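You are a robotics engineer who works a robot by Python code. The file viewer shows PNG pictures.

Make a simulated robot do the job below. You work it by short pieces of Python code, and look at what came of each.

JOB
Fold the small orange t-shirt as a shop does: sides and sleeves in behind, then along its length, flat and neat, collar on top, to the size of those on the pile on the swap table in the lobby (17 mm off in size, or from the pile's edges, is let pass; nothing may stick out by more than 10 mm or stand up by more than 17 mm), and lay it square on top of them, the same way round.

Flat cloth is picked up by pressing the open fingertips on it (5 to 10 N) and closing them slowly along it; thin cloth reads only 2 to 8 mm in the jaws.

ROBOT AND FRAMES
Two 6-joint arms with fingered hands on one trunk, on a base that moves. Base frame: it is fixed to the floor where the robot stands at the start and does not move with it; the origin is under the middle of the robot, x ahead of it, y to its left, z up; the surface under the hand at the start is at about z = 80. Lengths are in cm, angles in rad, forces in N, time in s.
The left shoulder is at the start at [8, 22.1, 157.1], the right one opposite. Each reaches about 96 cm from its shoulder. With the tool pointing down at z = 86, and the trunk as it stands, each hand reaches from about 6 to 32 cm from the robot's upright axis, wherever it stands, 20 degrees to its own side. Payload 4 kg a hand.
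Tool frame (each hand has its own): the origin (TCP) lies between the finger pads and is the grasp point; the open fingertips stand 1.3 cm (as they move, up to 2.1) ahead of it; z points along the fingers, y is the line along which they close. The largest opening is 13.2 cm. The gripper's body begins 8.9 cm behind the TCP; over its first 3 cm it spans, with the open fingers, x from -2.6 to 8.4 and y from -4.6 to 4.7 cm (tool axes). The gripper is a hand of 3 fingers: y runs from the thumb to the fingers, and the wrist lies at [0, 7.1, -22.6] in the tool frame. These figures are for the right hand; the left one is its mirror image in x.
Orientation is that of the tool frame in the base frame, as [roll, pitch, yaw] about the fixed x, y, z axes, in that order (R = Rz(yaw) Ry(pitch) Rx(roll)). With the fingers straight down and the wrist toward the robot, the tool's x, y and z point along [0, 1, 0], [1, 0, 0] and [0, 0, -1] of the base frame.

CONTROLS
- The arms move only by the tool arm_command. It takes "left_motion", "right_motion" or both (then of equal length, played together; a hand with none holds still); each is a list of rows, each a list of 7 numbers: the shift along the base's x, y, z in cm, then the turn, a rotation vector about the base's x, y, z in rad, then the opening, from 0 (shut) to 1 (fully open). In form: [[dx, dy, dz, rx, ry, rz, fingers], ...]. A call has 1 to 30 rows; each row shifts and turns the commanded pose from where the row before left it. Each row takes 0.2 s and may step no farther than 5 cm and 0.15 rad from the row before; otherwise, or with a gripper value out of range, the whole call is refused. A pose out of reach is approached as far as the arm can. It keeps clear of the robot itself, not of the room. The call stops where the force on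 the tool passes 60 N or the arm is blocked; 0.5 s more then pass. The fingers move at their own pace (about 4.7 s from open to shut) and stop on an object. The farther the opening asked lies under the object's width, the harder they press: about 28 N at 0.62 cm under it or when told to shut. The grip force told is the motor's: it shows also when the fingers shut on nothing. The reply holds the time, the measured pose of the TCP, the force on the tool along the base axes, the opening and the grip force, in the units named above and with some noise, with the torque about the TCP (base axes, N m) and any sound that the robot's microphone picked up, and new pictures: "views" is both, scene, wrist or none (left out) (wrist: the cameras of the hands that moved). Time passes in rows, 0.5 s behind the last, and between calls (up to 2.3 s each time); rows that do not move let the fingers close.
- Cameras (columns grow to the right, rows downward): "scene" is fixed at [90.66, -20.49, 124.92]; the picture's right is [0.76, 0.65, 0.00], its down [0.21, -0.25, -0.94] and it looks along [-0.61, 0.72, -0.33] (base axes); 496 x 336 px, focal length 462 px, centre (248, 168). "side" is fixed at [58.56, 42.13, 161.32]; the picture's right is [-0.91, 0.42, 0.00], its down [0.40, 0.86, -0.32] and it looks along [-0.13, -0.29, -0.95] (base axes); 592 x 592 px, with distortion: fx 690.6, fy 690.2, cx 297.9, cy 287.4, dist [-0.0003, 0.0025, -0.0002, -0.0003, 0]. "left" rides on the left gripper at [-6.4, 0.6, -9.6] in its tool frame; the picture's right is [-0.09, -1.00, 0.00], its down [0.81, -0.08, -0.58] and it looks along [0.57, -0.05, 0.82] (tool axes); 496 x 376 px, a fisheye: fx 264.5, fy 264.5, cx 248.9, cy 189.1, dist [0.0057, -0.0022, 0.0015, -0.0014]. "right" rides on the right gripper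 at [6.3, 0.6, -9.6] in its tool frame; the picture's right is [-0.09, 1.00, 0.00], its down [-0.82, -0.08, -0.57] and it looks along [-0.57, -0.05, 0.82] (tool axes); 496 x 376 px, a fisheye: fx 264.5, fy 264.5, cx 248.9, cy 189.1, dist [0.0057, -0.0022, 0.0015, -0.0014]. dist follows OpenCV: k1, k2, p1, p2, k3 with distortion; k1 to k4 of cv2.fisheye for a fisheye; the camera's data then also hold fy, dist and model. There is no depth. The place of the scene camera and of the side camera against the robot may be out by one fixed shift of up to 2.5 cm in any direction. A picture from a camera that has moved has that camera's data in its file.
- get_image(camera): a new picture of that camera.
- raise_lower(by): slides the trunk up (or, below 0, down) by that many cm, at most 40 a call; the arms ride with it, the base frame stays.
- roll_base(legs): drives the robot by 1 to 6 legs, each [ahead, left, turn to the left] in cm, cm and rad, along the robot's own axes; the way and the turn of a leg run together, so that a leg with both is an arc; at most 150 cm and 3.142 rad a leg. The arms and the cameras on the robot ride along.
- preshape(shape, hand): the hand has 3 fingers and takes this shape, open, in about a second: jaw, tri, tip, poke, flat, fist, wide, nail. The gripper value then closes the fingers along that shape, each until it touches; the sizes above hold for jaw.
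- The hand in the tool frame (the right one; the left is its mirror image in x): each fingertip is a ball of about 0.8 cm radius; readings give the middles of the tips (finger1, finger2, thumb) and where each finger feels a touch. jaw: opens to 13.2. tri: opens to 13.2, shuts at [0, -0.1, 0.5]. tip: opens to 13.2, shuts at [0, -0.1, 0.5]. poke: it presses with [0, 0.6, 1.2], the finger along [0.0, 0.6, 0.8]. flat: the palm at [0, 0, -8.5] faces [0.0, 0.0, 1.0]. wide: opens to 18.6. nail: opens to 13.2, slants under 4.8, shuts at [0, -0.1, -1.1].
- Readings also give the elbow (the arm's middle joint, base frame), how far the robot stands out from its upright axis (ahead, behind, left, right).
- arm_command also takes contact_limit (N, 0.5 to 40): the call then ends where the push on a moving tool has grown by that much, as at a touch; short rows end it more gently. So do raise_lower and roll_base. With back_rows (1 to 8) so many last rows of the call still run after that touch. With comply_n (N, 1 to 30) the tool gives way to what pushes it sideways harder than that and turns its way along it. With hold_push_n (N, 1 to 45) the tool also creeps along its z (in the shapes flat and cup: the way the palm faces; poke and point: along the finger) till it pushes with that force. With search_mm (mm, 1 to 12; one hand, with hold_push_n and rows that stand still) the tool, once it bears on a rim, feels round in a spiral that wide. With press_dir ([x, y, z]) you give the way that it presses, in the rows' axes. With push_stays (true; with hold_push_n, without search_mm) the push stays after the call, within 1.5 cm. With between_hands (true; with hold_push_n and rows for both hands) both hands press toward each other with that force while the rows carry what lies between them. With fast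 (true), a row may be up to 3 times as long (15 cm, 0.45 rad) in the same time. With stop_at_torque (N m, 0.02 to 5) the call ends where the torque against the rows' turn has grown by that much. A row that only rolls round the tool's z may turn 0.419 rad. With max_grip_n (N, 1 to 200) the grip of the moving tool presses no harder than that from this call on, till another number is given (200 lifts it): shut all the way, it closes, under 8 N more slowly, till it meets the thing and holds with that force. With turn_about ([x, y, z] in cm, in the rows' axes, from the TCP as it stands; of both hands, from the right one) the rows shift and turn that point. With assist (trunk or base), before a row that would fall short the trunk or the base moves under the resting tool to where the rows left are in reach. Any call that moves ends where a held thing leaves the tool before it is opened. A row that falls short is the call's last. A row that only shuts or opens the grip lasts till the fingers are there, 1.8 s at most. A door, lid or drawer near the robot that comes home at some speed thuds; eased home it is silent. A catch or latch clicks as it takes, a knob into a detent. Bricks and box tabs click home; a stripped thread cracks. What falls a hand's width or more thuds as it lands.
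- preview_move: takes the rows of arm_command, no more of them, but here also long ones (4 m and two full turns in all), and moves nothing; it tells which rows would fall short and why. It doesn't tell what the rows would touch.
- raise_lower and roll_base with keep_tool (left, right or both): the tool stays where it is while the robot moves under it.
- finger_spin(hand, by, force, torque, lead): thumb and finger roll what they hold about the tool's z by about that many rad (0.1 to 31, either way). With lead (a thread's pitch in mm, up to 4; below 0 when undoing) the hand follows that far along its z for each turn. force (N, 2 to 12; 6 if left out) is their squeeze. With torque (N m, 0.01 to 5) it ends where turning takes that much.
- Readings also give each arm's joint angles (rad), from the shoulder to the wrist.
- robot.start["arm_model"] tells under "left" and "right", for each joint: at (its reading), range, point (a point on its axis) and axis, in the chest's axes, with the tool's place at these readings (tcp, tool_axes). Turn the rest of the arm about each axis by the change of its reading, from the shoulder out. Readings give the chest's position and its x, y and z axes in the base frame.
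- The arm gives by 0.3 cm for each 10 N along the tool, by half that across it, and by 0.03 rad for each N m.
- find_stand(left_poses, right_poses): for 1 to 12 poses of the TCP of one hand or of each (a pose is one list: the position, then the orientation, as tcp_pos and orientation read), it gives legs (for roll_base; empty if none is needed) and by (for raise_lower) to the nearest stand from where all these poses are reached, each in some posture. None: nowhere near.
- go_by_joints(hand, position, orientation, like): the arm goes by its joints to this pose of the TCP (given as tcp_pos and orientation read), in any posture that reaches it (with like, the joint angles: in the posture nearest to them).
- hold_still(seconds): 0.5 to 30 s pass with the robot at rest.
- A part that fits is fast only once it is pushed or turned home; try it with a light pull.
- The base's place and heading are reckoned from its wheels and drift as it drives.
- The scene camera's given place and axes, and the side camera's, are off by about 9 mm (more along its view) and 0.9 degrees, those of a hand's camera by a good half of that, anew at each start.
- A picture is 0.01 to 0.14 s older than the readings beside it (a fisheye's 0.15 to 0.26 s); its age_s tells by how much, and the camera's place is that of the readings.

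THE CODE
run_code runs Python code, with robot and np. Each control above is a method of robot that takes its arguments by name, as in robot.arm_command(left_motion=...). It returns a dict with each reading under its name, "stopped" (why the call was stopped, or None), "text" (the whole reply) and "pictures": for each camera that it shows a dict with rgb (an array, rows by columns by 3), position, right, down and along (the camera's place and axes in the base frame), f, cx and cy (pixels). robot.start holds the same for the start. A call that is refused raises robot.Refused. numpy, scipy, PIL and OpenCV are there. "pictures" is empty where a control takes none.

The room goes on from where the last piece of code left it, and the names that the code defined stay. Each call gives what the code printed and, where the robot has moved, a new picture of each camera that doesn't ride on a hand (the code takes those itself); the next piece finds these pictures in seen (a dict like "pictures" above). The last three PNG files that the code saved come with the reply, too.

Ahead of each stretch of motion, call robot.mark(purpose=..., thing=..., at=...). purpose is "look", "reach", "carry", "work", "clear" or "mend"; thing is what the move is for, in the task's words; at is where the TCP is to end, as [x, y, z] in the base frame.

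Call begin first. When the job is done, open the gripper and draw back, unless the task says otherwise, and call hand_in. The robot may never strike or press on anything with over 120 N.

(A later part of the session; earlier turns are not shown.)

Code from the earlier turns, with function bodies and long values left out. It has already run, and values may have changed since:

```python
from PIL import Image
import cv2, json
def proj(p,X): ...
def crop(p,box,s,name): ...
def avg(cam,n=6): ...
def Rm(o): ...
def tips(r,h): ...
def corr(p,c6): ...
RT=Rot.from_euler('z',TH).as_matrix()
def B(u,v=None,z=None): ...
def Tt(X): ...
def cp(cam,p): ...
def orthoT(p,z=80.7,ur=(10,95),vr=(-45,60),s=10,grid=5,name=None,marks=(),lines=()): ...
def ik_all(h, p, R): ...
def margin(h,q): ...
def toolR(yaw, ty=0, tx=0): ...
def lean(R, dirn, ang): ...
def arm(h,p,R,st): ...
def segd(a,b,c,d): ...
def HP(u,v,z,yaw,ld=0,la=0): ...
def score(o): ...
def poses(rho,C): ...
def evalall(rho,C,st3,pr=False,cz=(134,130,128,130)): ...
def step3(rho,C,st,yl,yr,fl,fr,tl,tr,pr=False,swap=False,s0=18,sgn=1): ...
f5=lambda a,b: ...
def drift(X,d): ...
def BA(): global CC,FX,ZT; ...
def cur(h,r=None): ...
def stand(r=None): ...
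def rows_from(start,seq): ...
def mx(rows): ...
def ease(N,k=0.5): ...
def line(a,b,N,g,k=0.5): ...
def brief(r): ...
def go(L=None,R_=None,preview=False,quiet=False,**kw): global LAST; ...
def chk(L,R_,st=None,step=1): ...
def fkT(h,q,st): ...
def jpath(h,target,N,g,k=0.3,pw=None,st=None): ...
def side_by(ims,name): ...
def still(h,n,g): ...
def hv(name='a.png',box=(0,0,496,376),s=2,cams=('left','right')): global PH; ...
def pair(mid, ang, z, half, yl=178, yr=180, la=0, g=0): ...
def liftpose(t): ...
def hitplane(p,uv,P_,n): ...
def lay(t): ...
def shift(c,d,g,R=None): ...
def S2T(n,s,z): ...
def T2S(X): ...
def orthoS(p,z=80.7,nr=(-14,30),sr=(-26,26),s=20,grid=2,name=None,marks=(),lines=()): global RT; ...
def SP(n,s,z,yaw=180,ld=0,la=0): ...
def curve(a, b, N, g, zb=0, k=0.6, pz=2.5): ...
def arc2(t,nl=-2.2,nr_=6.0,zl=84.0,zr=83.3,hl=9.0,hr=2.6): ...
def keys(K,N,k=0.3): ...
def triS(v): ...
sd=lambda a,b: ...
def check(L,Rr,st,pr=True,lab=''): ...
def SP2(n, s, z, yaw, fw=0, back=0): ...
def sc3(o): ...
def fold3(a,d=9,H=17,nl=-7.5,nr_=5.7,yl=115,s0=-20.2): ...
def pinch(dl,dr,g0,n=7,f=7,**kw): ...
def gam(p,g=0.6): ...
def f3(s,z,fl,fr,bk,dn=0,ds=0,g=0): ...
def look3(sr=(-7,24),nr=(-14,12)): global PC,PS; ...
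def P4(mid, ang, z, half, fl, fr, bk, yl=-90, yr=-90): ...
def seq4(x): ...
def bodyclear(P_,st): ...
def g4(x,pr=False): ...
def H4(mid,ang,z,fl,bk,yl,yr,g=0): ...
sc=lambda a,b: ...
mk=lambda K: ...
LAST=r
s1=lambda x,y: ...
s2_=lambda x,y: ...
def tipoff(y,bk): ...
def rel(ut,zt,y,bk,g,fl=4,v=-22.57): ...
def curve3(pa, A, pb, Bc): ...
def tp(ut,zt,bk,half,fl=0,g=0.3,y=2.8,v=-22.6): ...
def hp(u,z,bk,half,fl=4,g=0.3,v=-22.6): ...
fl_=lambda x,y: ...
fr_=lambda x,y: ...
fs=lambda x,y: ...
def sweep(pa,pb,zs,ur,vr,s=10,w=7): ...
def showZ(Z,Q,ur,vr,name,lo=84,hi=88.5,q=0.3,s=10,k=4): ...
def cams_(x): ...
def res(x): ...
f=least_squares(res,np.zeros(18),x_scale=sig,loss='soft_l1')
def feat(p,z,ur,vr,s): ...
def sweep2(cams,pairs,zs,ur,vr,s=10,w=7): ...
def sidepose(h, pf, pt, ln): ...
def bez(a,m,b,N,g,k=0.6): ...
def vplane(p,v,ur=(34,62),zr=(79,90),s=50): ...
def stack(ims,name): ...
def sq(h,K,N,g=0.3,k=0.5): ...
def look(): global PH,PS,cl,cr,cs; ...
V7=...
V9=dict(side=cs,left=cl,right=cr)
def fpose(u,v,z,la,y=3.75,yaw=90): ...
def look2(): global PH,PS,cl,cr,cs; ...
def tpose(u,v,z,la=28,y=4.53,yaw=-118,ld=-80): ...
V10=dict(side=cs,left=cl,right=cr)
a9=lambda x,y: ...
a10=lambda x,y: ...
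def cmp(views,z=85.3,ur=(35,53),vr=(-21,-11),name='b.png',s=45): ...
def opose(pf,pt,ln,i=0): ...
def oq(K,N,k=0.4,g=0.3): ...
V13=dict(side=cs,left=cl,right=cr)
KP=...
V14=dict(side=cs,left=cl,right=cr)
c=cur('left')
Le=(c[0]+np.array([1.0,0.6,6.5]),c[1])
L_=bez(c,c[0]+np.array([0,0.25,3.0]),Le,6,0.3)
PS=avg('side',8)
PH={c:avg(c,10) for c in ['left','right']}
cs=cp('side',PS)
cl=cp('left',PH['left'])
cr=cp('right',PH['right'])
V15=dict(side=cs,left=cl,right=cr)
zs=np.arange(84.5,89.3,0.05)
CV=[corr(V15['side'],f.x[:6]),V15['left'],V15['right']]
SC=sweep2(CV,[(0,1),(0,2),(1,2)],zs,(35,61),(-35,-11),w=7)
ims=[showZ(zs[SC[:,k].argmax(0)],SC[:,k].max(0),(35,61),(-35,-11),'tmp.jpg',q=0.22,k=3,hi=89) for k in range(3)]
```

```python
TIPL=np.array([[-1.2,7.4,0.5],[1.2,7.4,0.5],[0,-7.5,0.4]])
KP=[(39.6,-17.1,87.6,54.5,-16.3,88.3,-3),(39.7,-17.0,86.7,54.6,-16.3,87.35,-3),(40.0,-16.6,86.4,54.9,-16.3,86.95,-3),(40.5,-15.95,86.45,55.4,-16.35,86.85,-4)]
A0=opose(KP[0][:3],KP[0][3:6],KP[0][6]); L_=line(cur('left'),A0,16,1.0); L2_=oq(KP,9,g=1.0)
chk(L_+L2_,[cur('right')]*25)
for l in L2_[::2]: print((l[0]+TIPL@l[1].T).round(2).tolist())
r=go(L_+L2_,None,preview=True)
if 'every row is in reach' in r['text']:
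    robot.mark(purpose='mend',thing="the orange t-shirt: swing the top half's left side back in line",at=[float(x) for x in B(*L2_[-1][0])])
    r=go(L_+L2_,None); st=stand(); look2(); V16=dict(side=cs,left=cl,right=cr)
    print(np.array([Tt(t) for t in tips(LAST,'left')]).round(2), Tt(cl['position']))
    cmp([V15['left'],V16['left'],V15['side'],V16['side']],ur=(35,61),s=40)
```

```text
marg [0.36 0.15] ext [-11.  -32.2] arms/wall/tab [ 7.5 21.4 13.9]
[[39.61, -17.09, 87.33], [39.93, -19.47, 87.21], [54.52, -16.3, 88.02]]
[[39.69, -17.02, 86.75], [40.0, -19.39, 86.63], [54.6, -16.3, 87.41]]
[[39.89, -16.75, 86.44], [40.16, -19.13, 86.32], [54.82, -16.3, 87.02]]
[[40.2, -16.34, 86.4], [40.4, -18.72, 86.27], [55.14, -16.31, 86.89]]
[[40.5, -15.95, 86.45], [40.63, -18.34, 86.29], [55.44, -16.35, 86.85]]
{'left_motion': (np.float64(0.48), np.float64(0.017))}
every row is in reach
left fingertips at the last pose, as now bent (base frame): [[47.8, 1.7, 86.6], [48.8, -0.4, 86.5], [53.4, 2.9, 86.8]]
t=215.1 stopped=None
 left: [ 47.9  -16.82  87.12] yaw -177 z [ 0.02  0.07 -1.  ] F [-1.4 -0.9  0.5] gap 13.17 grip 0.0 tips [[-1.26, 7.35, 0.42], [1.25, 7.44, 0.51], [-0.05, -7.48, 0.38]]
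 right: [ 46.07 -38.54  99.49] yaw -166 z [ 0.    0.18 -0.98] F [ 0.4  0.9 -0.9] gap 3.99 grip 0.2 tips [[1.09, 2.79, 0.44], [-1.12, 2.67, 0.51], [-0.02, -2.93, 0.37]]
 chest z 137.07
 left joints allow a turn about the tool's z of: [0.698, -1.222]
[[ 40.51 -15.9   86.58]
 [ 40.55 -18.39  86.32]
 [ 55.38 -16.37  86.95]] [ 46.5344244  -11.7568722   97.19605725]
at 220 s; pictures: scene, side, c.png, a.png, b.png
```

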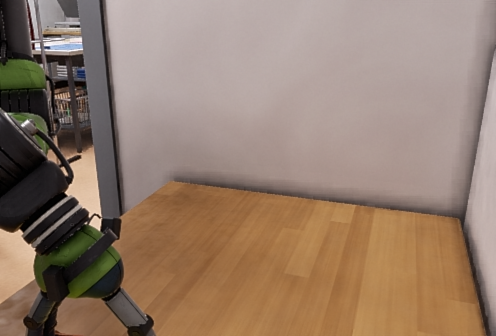

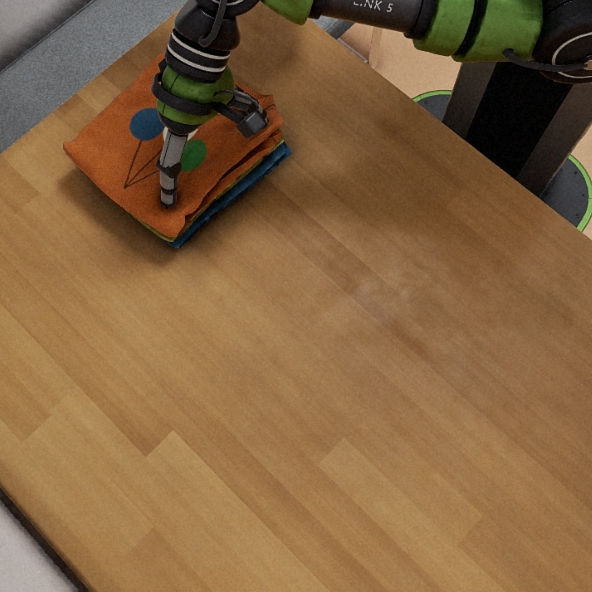

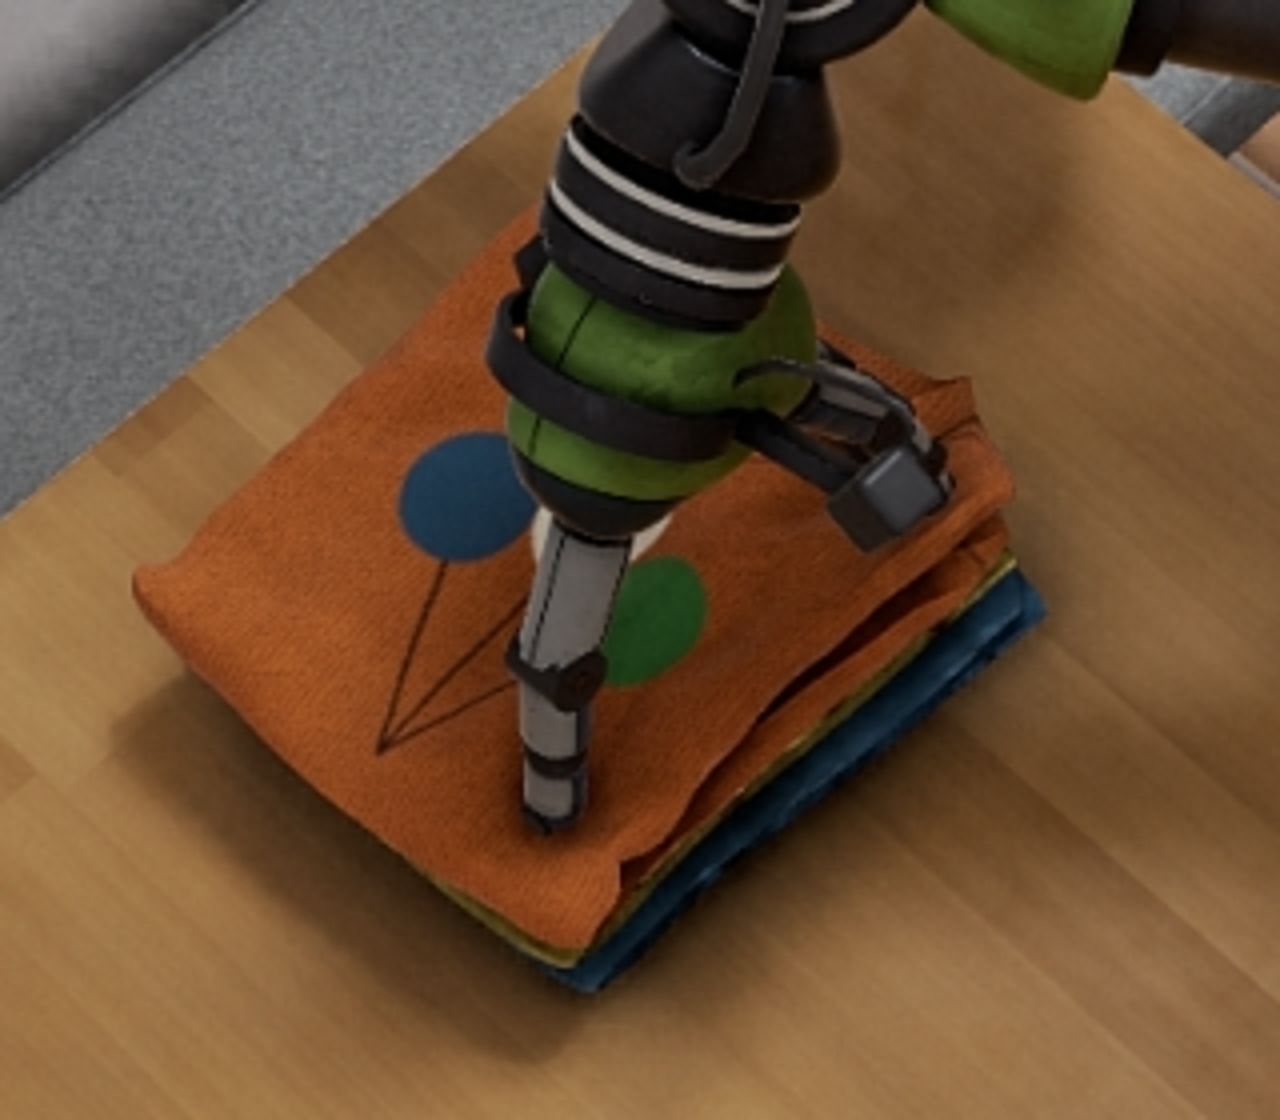

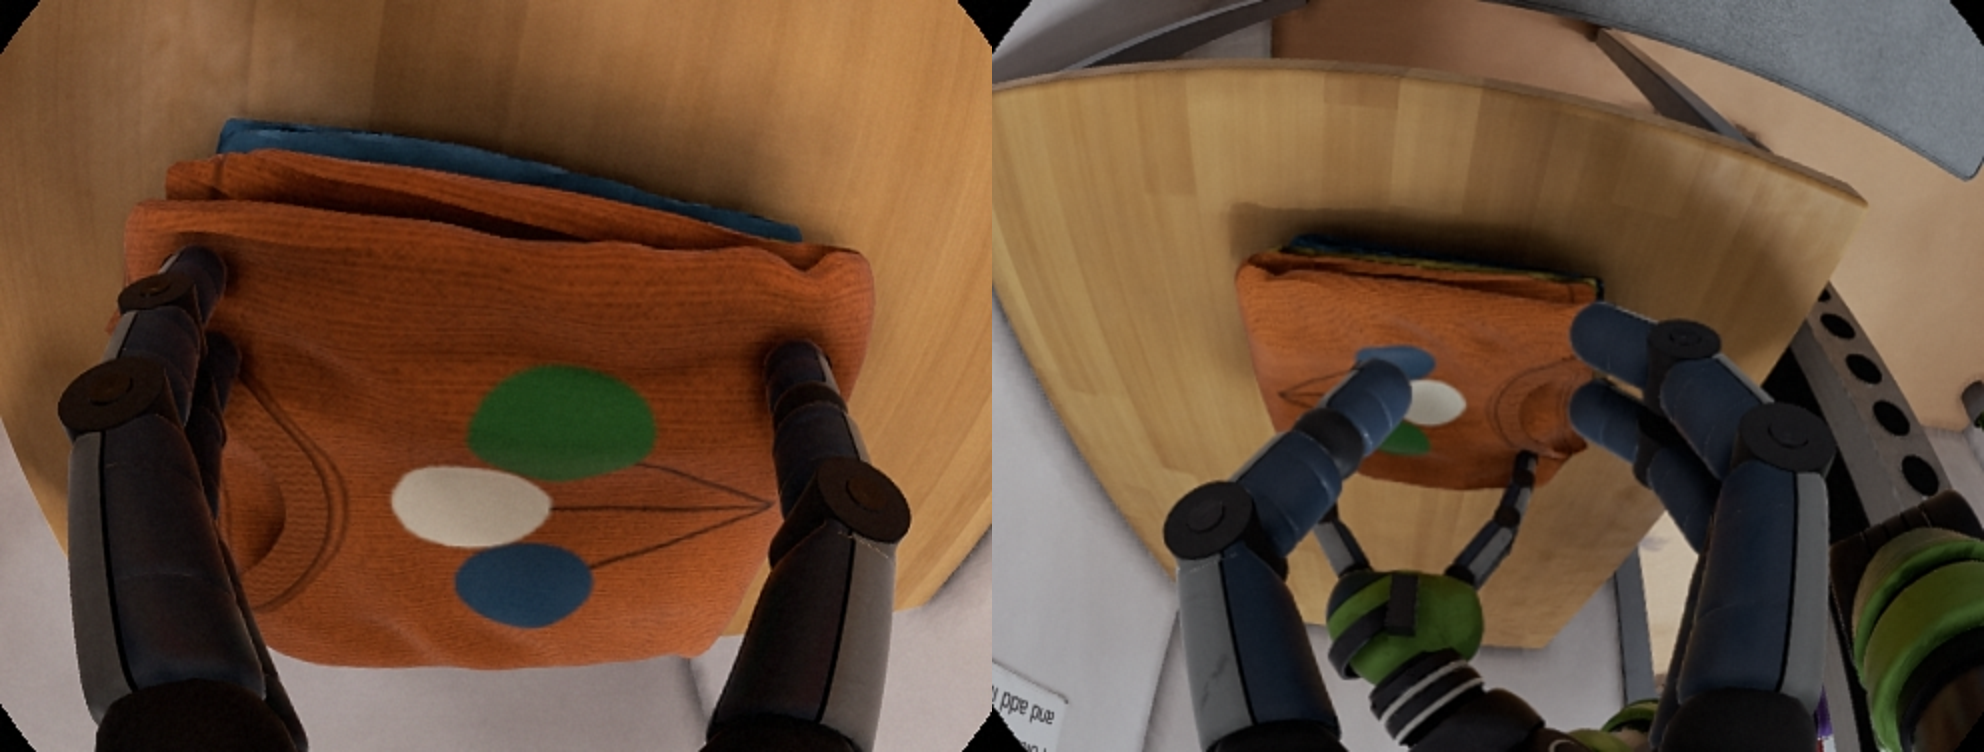

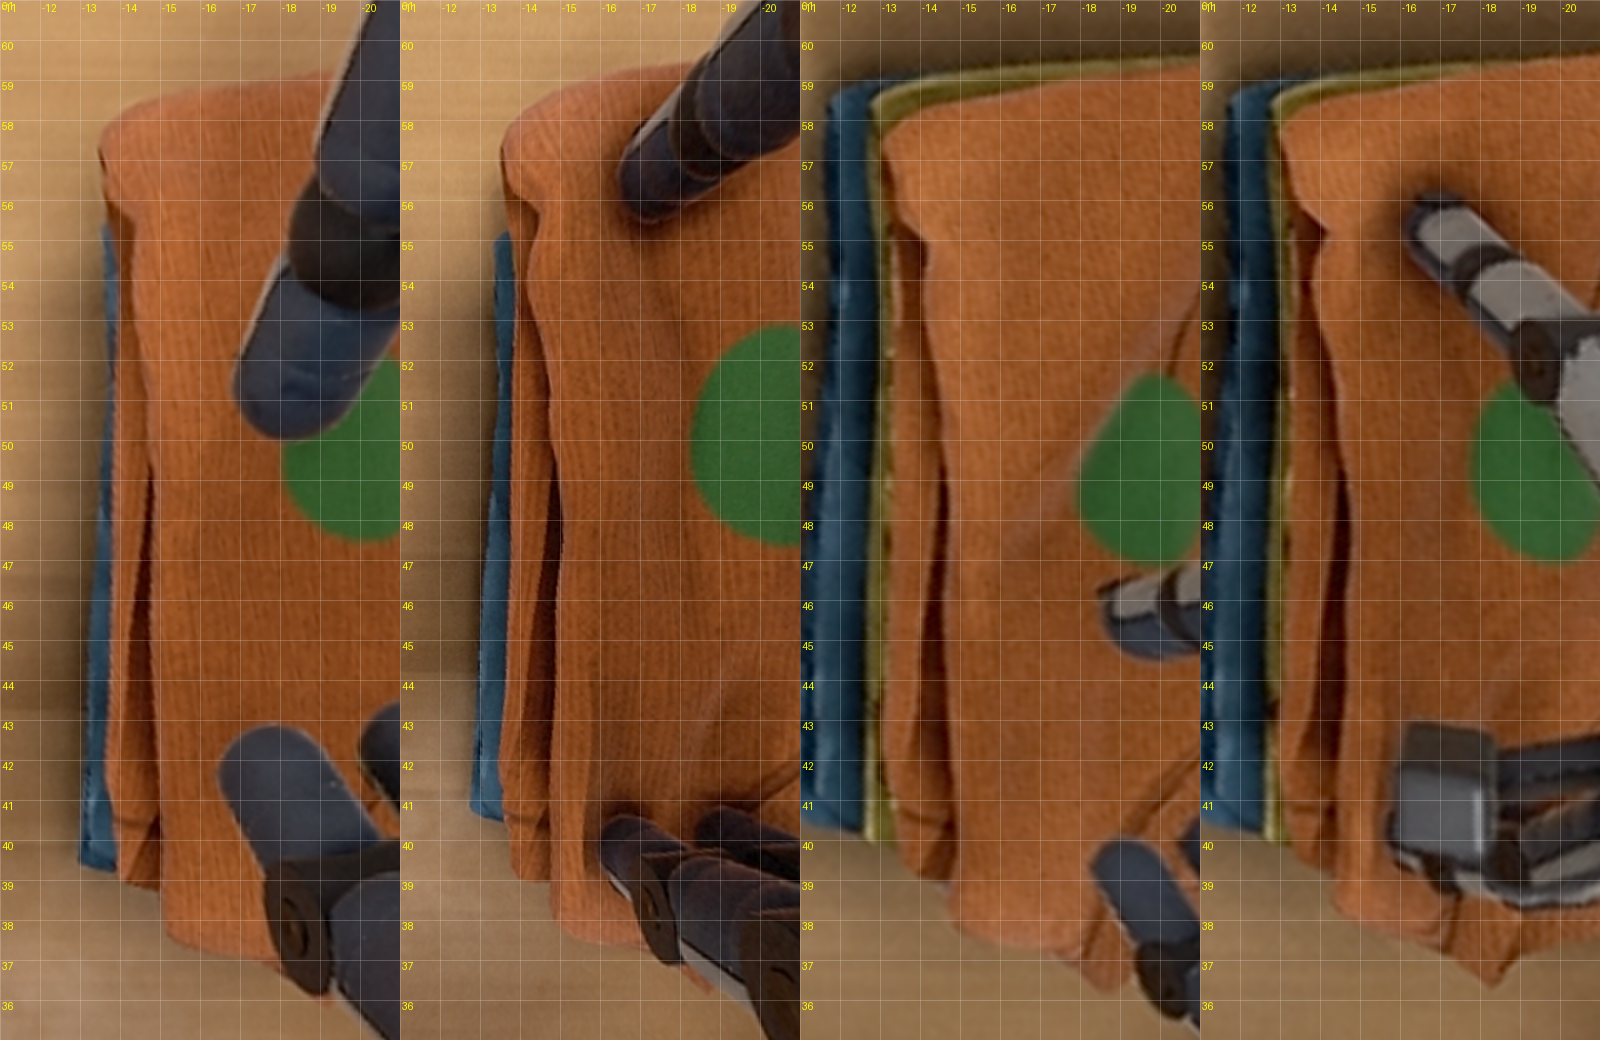

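```python
c=cur('left'); Le=(c[0]+np.array([-1.5,0.3,9.0]),c[1]); L_=bez(c,c[0]+np.array([0,0.2,4.0]),Le,7,1.0)
chk(L_,[cur('right')]*7)
robot.mark(purpose='clear',thing='the folded orange t-shirt on the pile',at=[float(x) for x in B(*Le[0])])
r=go(L_,None); st=stand()
PS=avg('side',8); crop(PS,(30,0,350,280),4,'c.png'); hv(); PH={c:avg(c,10) for c in ['left','right']}
cs=cp('side',PS); cl=cp('left',PH['left']); cr=cp('right',PH['right']); V17=dict(side=cs,left=cl,right=cr)
side_by([orthoT(gam(c,.8),85.3,(34,62),(-36,-10),36,1) for c in [cl,cr]],'b.png')
print(Tt(cl['position']),Tt(cr['position']))
```

```text
marg [0.41 0.15] ext [-11.4 -32.2] arms/wall/tab [10.1 21.4 13.9]
t=222.8 stopped=None
 left: [ 46.44 -16.49  96.05] yaw -177 z [ 0.02  0.07 -1.  ] F [-0.6 -0.3 -0.6] gap 13.17 grip 0.1 tips [[-1.26, 7.35, 0.42], [1.25, 7.44, 0.51], [-0.05, -7.48, 0.38]]
 right: [ 46.07 -38.53  99.49] yaw -166 z [ 0.    0.18 -0.98] F [ 0.3  1.  -1. ] gap 3.99 grip 0.1 tips [[1.09, 2.79, 0.44], [-1.12, 2.67, 0.51], [-0.02, -2.93, 0.37]]
 chest z 137.06
 left joints allow a turn about the tool's z of: [0.524, -0.698]
[ 45.05999251 -11.40823683 106.11599177] [ 47.28979784 -47.66090281 108.24737512]
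at 223 s; pictures: scene, side, c.png, a.png, b.png
```

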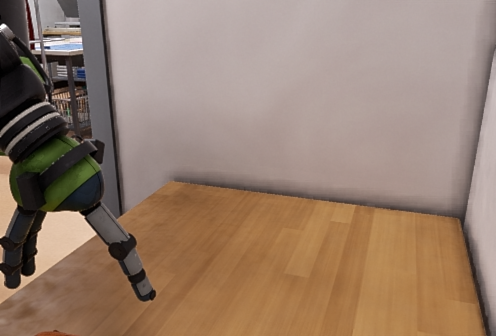

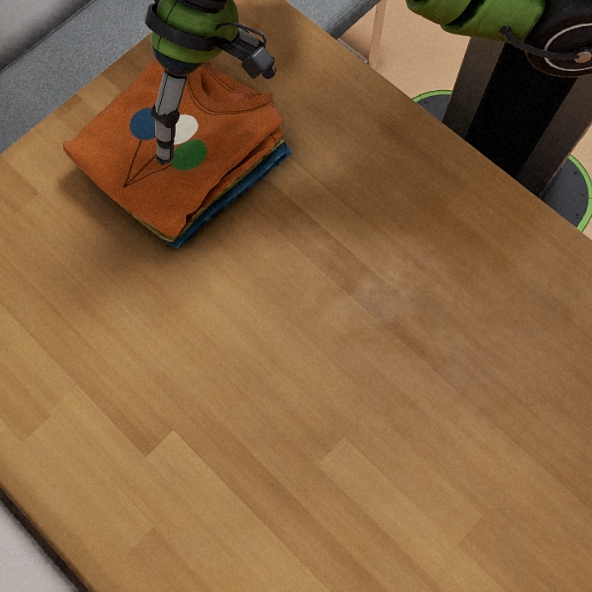

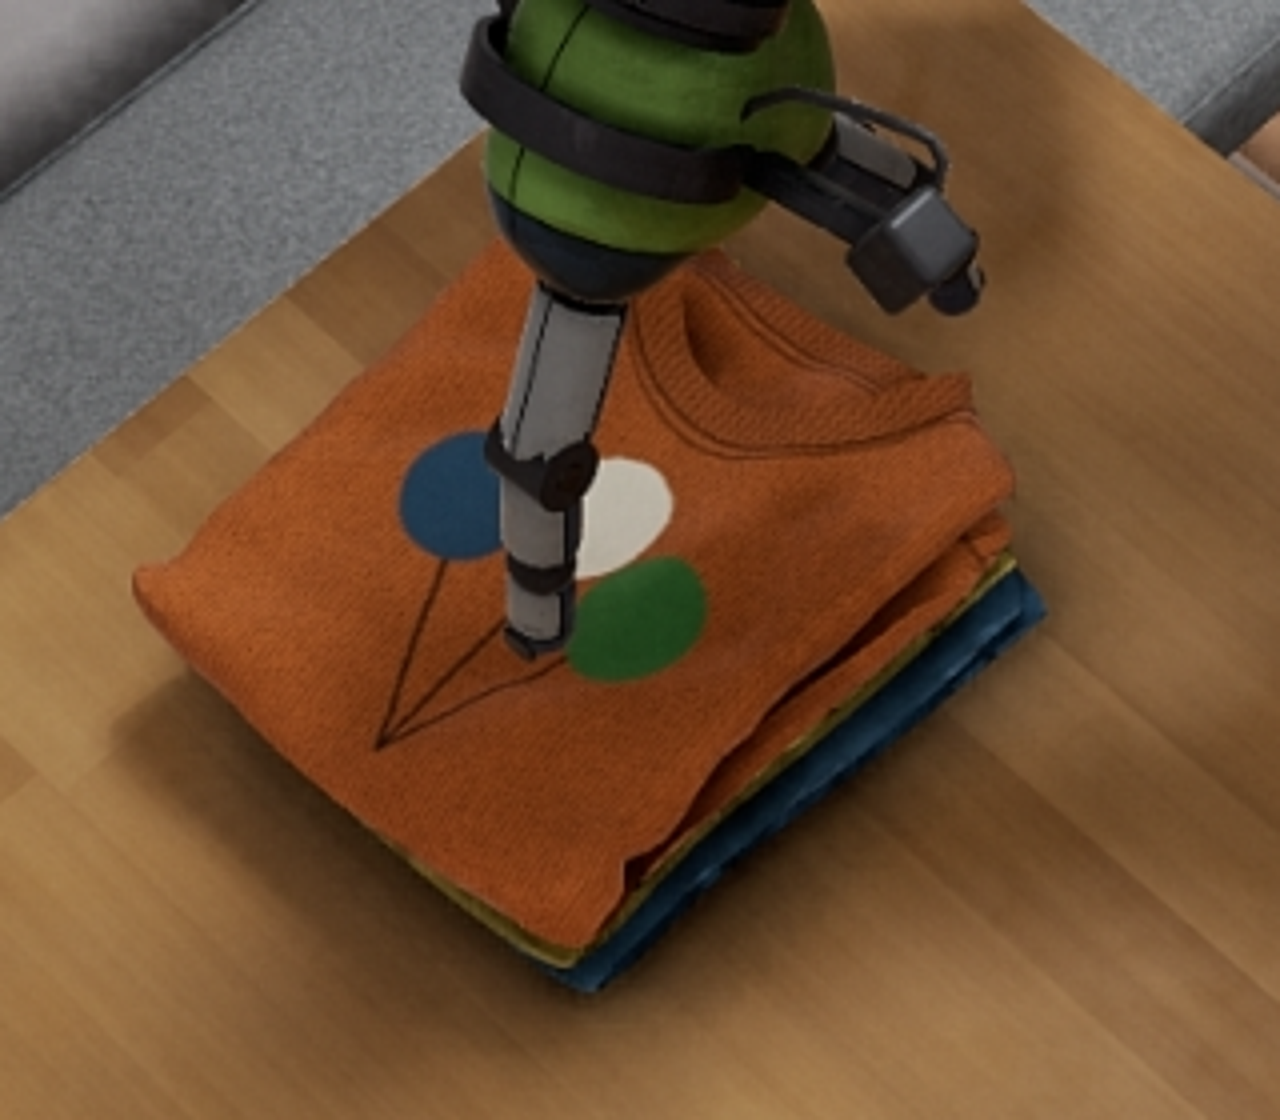

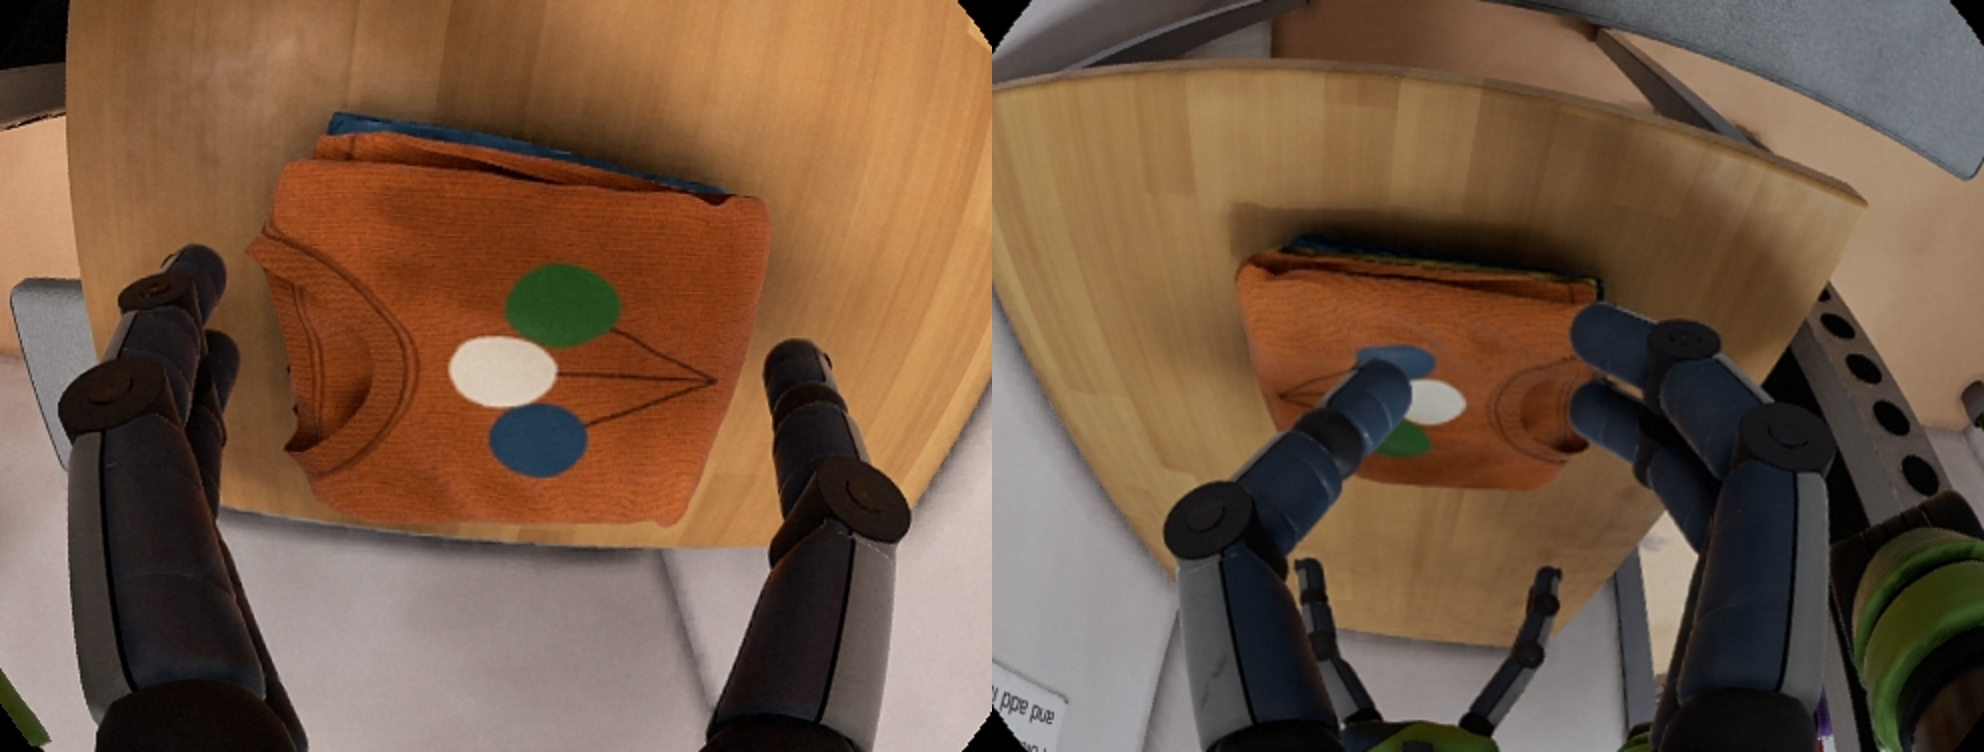

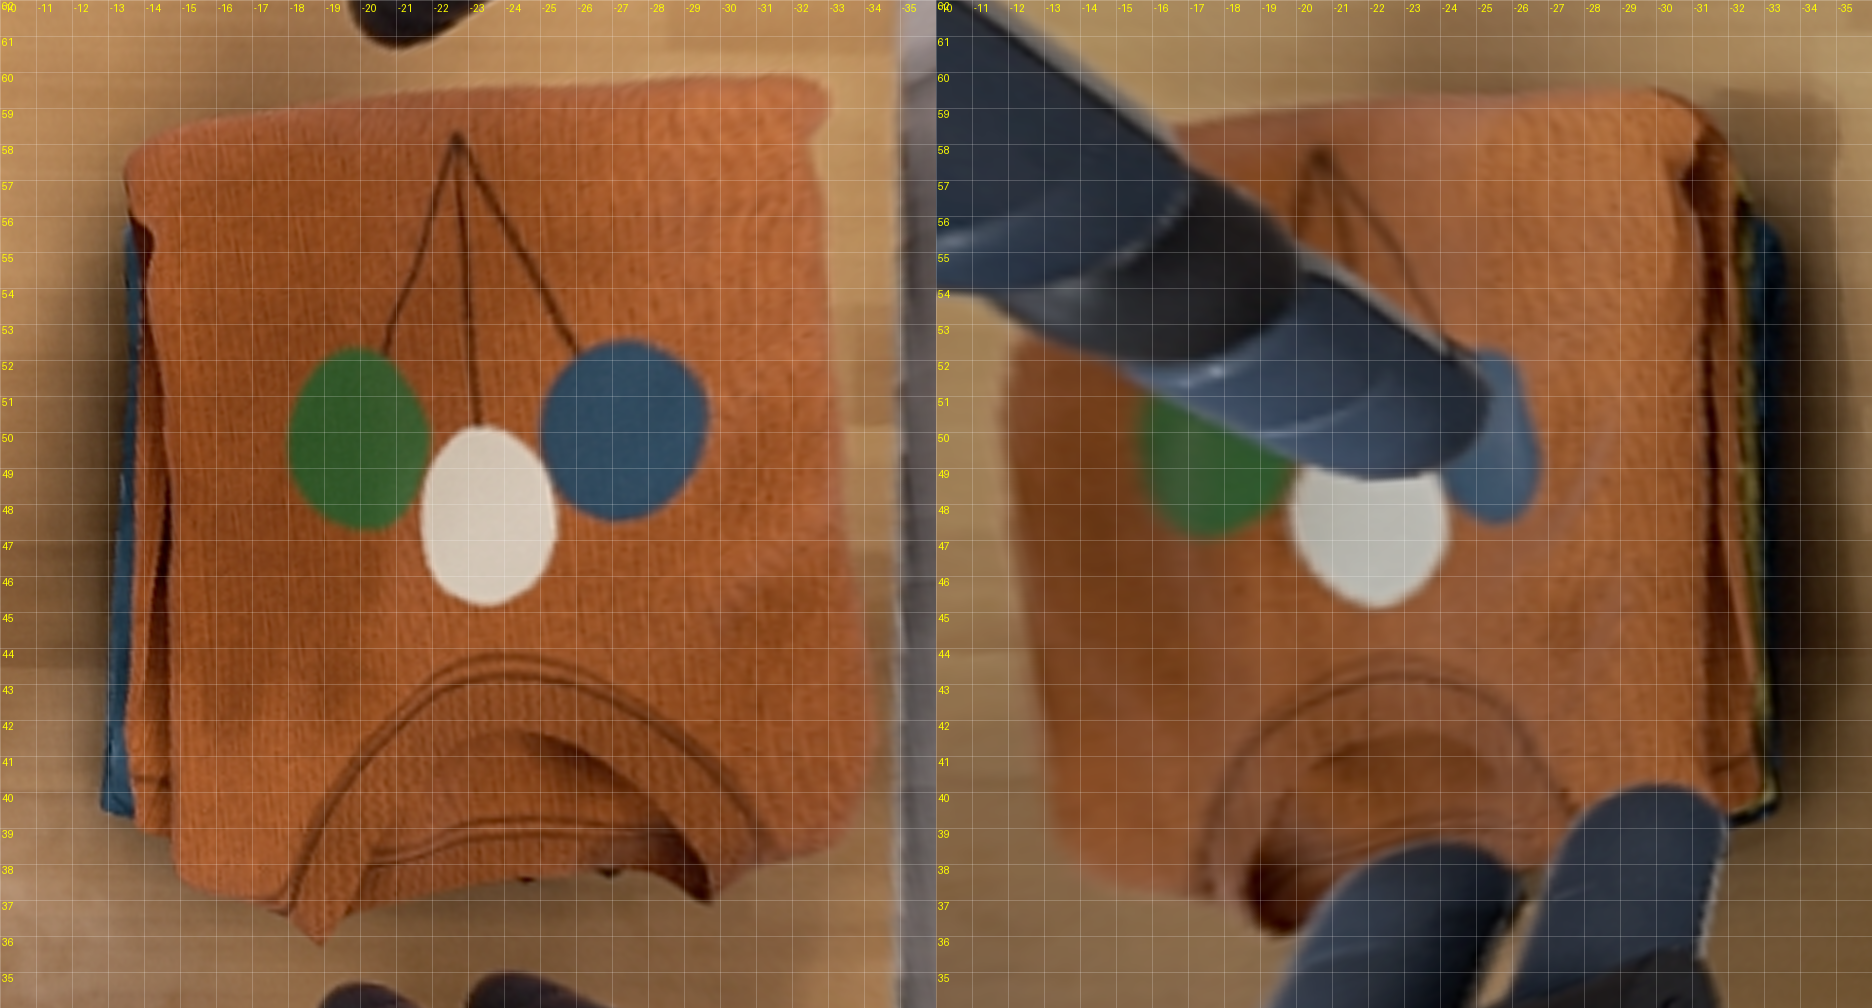

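```python
PS=avg('side',16); cs=cp('side',PS)
ims=[orthoT(gam(c,.75),86.0,(37,52),(-17,-11),70,1) for c in [V17['left'],cs,V7['left']]]
side_by(ims,'a.png')
def prof(p,u,z,vr=(-16,-12)):
    vs=np.arange(vr[1],vr[0],-0.05); us=u+np.linspace(-.3,.3,7)
    G_=np.stack([np.repeat(us[:,None],len(vs),1),np.tile(vs,(7,1)),np.full((7,len(vs)),z)],-1)@RT.T
    uv=proj(p,G_).astype(np.float32); im=cv2.remap(p['rgb'].astype(np.float32),uv[...,0],uv[...,1],cv2.INTER_CUBIC).mean(0); return vs,im
for u in [39.7,41,42,43,44,46,48]:
    o=[]
    for p in [V17['left'],cs]:
        vs,im=prof(p,u,86.0); rb=im[:,0]-im[:,1]; th=0.5*np.percentile(rb,70); i=np.argmax(rb>th)
        g=np.gradient(im[:,0]); m=(vs<vs[i]-0.55); j=np.argmax(np.where(m,g,-9)); o+=[vs[i],vs[j]]
    c1,c2=Tt(V17['left']['position']),Tt(cs['position'])
    k=lambda c,v,z:c[1]+(v-c[1])*(c[2]-z)/(c[2]-86)
    print(u,np.round(o,2),'| left cam: hem %.2f top %.2f step %.2f | side cam: step %.2f'%(k(c1,o[0],85.3),k(c1,o[1],86.5),k(c1,o[0],85.3)-k(c1,o[1],86.5),k(c2,o[2],85.1)-k(c2,o[3],86.4)))
```

```text
39.7 [-12.   -13.65 -13.05 -14.2 ] | left cam: hem -12.02 top -13.59 step 1.57 | side cam: step 0.57
41 [-13.55 -14.65 -12.85 -14.25] | left cam: hem -13.62 top -14.57 step 0.94 | side cam: step 0.82
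42 [-13.45 -14.6  -12.65 -14.25] | left cam: hem -13.52 top -14.52 step 1.00 | side cam: step 1.02
43 [-12.   -13.5  -12.65 -14.25] | left cam: hem -12.02 top -13.45 step 1.43 | side cam: step 1.02
44 [-13.6 -14.6 -12.7 -14.3] | left cam: hem -13.68 top -14.52 step 0.84 | side cam: step 1.02
46 [-13.65 -14.55 -12.8  -14.15] | left cam: hem -13.73 top -14.47 step 0.74 | side cam: step 0.77
48 [-12.   -13.65 -12.85 -14.3 ] | left cam: hem -12.02 top -13.59 step 1.57 | side cam: step 0.87
at 223 s; pictures: a.png
```

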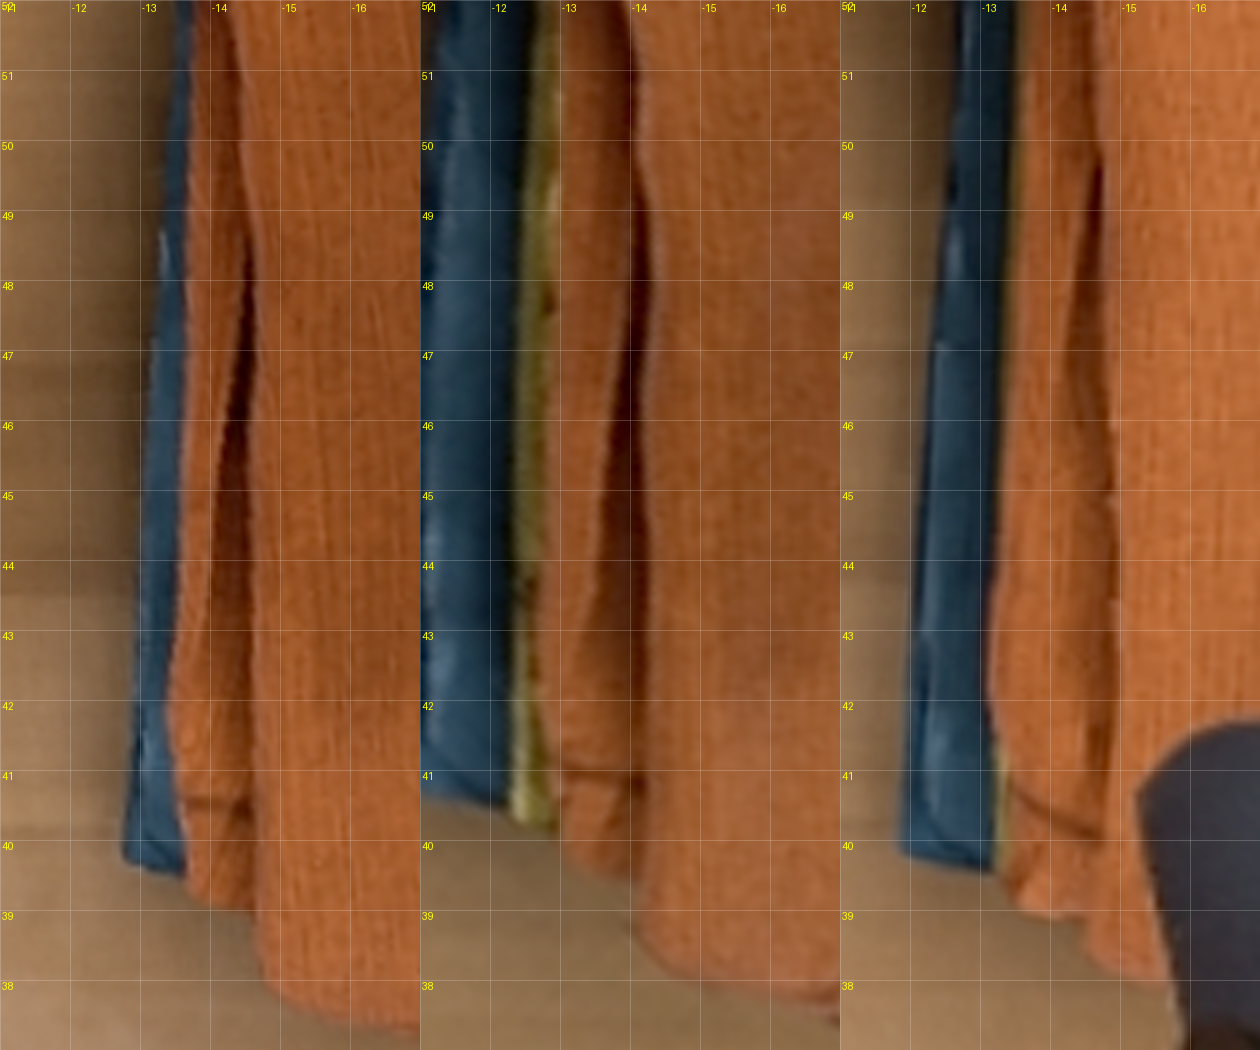

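```python
look2()
cmp([cs,cl],85.3,(34,62),(-36,-10),'b.png',32)
print(cur('left'),cur('right'))
print(LAST['text'])
```

```text
(array([ 46.44050408, -16.49295548,  96.05      ]), array([[ 0.05137097, -0.99838989,  0.02405527],
       [-0.99636547, -0.04959824,  0.06925221],
       [-0.06794761, -0.02752539, -0.99730912]])) (array([ 46.06993057, -38.53006226,  99.49      ]), array([[ 0.25381931, -0.96724287,  0.00412239],
       [-0.95216525, -0.24910837,  0.17699254],
       [-0.17016785, -0.04884932, -0.98420356]]))
time: 222.8
left_tcp_pos: [49.26, 1.48, 96.05]
left_orientation: [-3.114, 0.068, -1.148]
left_ft_force: [-0.5, -0.5, -0.6]
left_wrist_torque: [0.1, -0.12, -0.01]
left_finger_gap: 13.17
left_grip_force: 0.1
left_shape: jaw
left_fingertips: [[-1.26, 7.35, 0.42], [1.25, 7.44, 0.51], [-0.05, -7.48, 0.38]]
left_joint angles: [-1.019, 0.492, 0.0, 1.566, -0.602, -1.606, -2.393]
left_elbow: [14.7, 12.8, 105.8]
right_tcp_pos: [56.91, -19.19, 99.49]
right_orientation: [-3.092, 0.171, -0.939]
right_ft_force: [-0.1, 1.0, -1.0]
right_wrist_torque: [-0.11, -0.02, 0.01]
right_finger_gap: 3.99
right_grip_force: 0.1
right_shape: jaw
right_fingertips: [[1.09, 2.79, 0.44], [-1.12, 2.67, 0.51], [-0.02, -2.93, 0.37]]
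right_joint angles: [0.824, 0.145, 0.0, 2.192, 0.712, -1.864, 2.639]
right_elbow: [26.4, -18.4, 100.5]
left joints allow a turn about the tool's z of: [0.524, -0.698]
trunk travel left (down, up): [-62.3, 21.7]
robot x, y, heading: [-0.24, -0.21, 0.506]
stands out: [53.0, 29.0, 32.0, 55.0]
chest position: [0.34, -0.1, 137.06]
chest axes: [[0.8763, 0.4818, -0.0017], [-0.4818, 0.8763, 0.0018], [0.0024, -0.0007, 1.0]]
at 223 s; pictures: c.png, a.png, b.png
```

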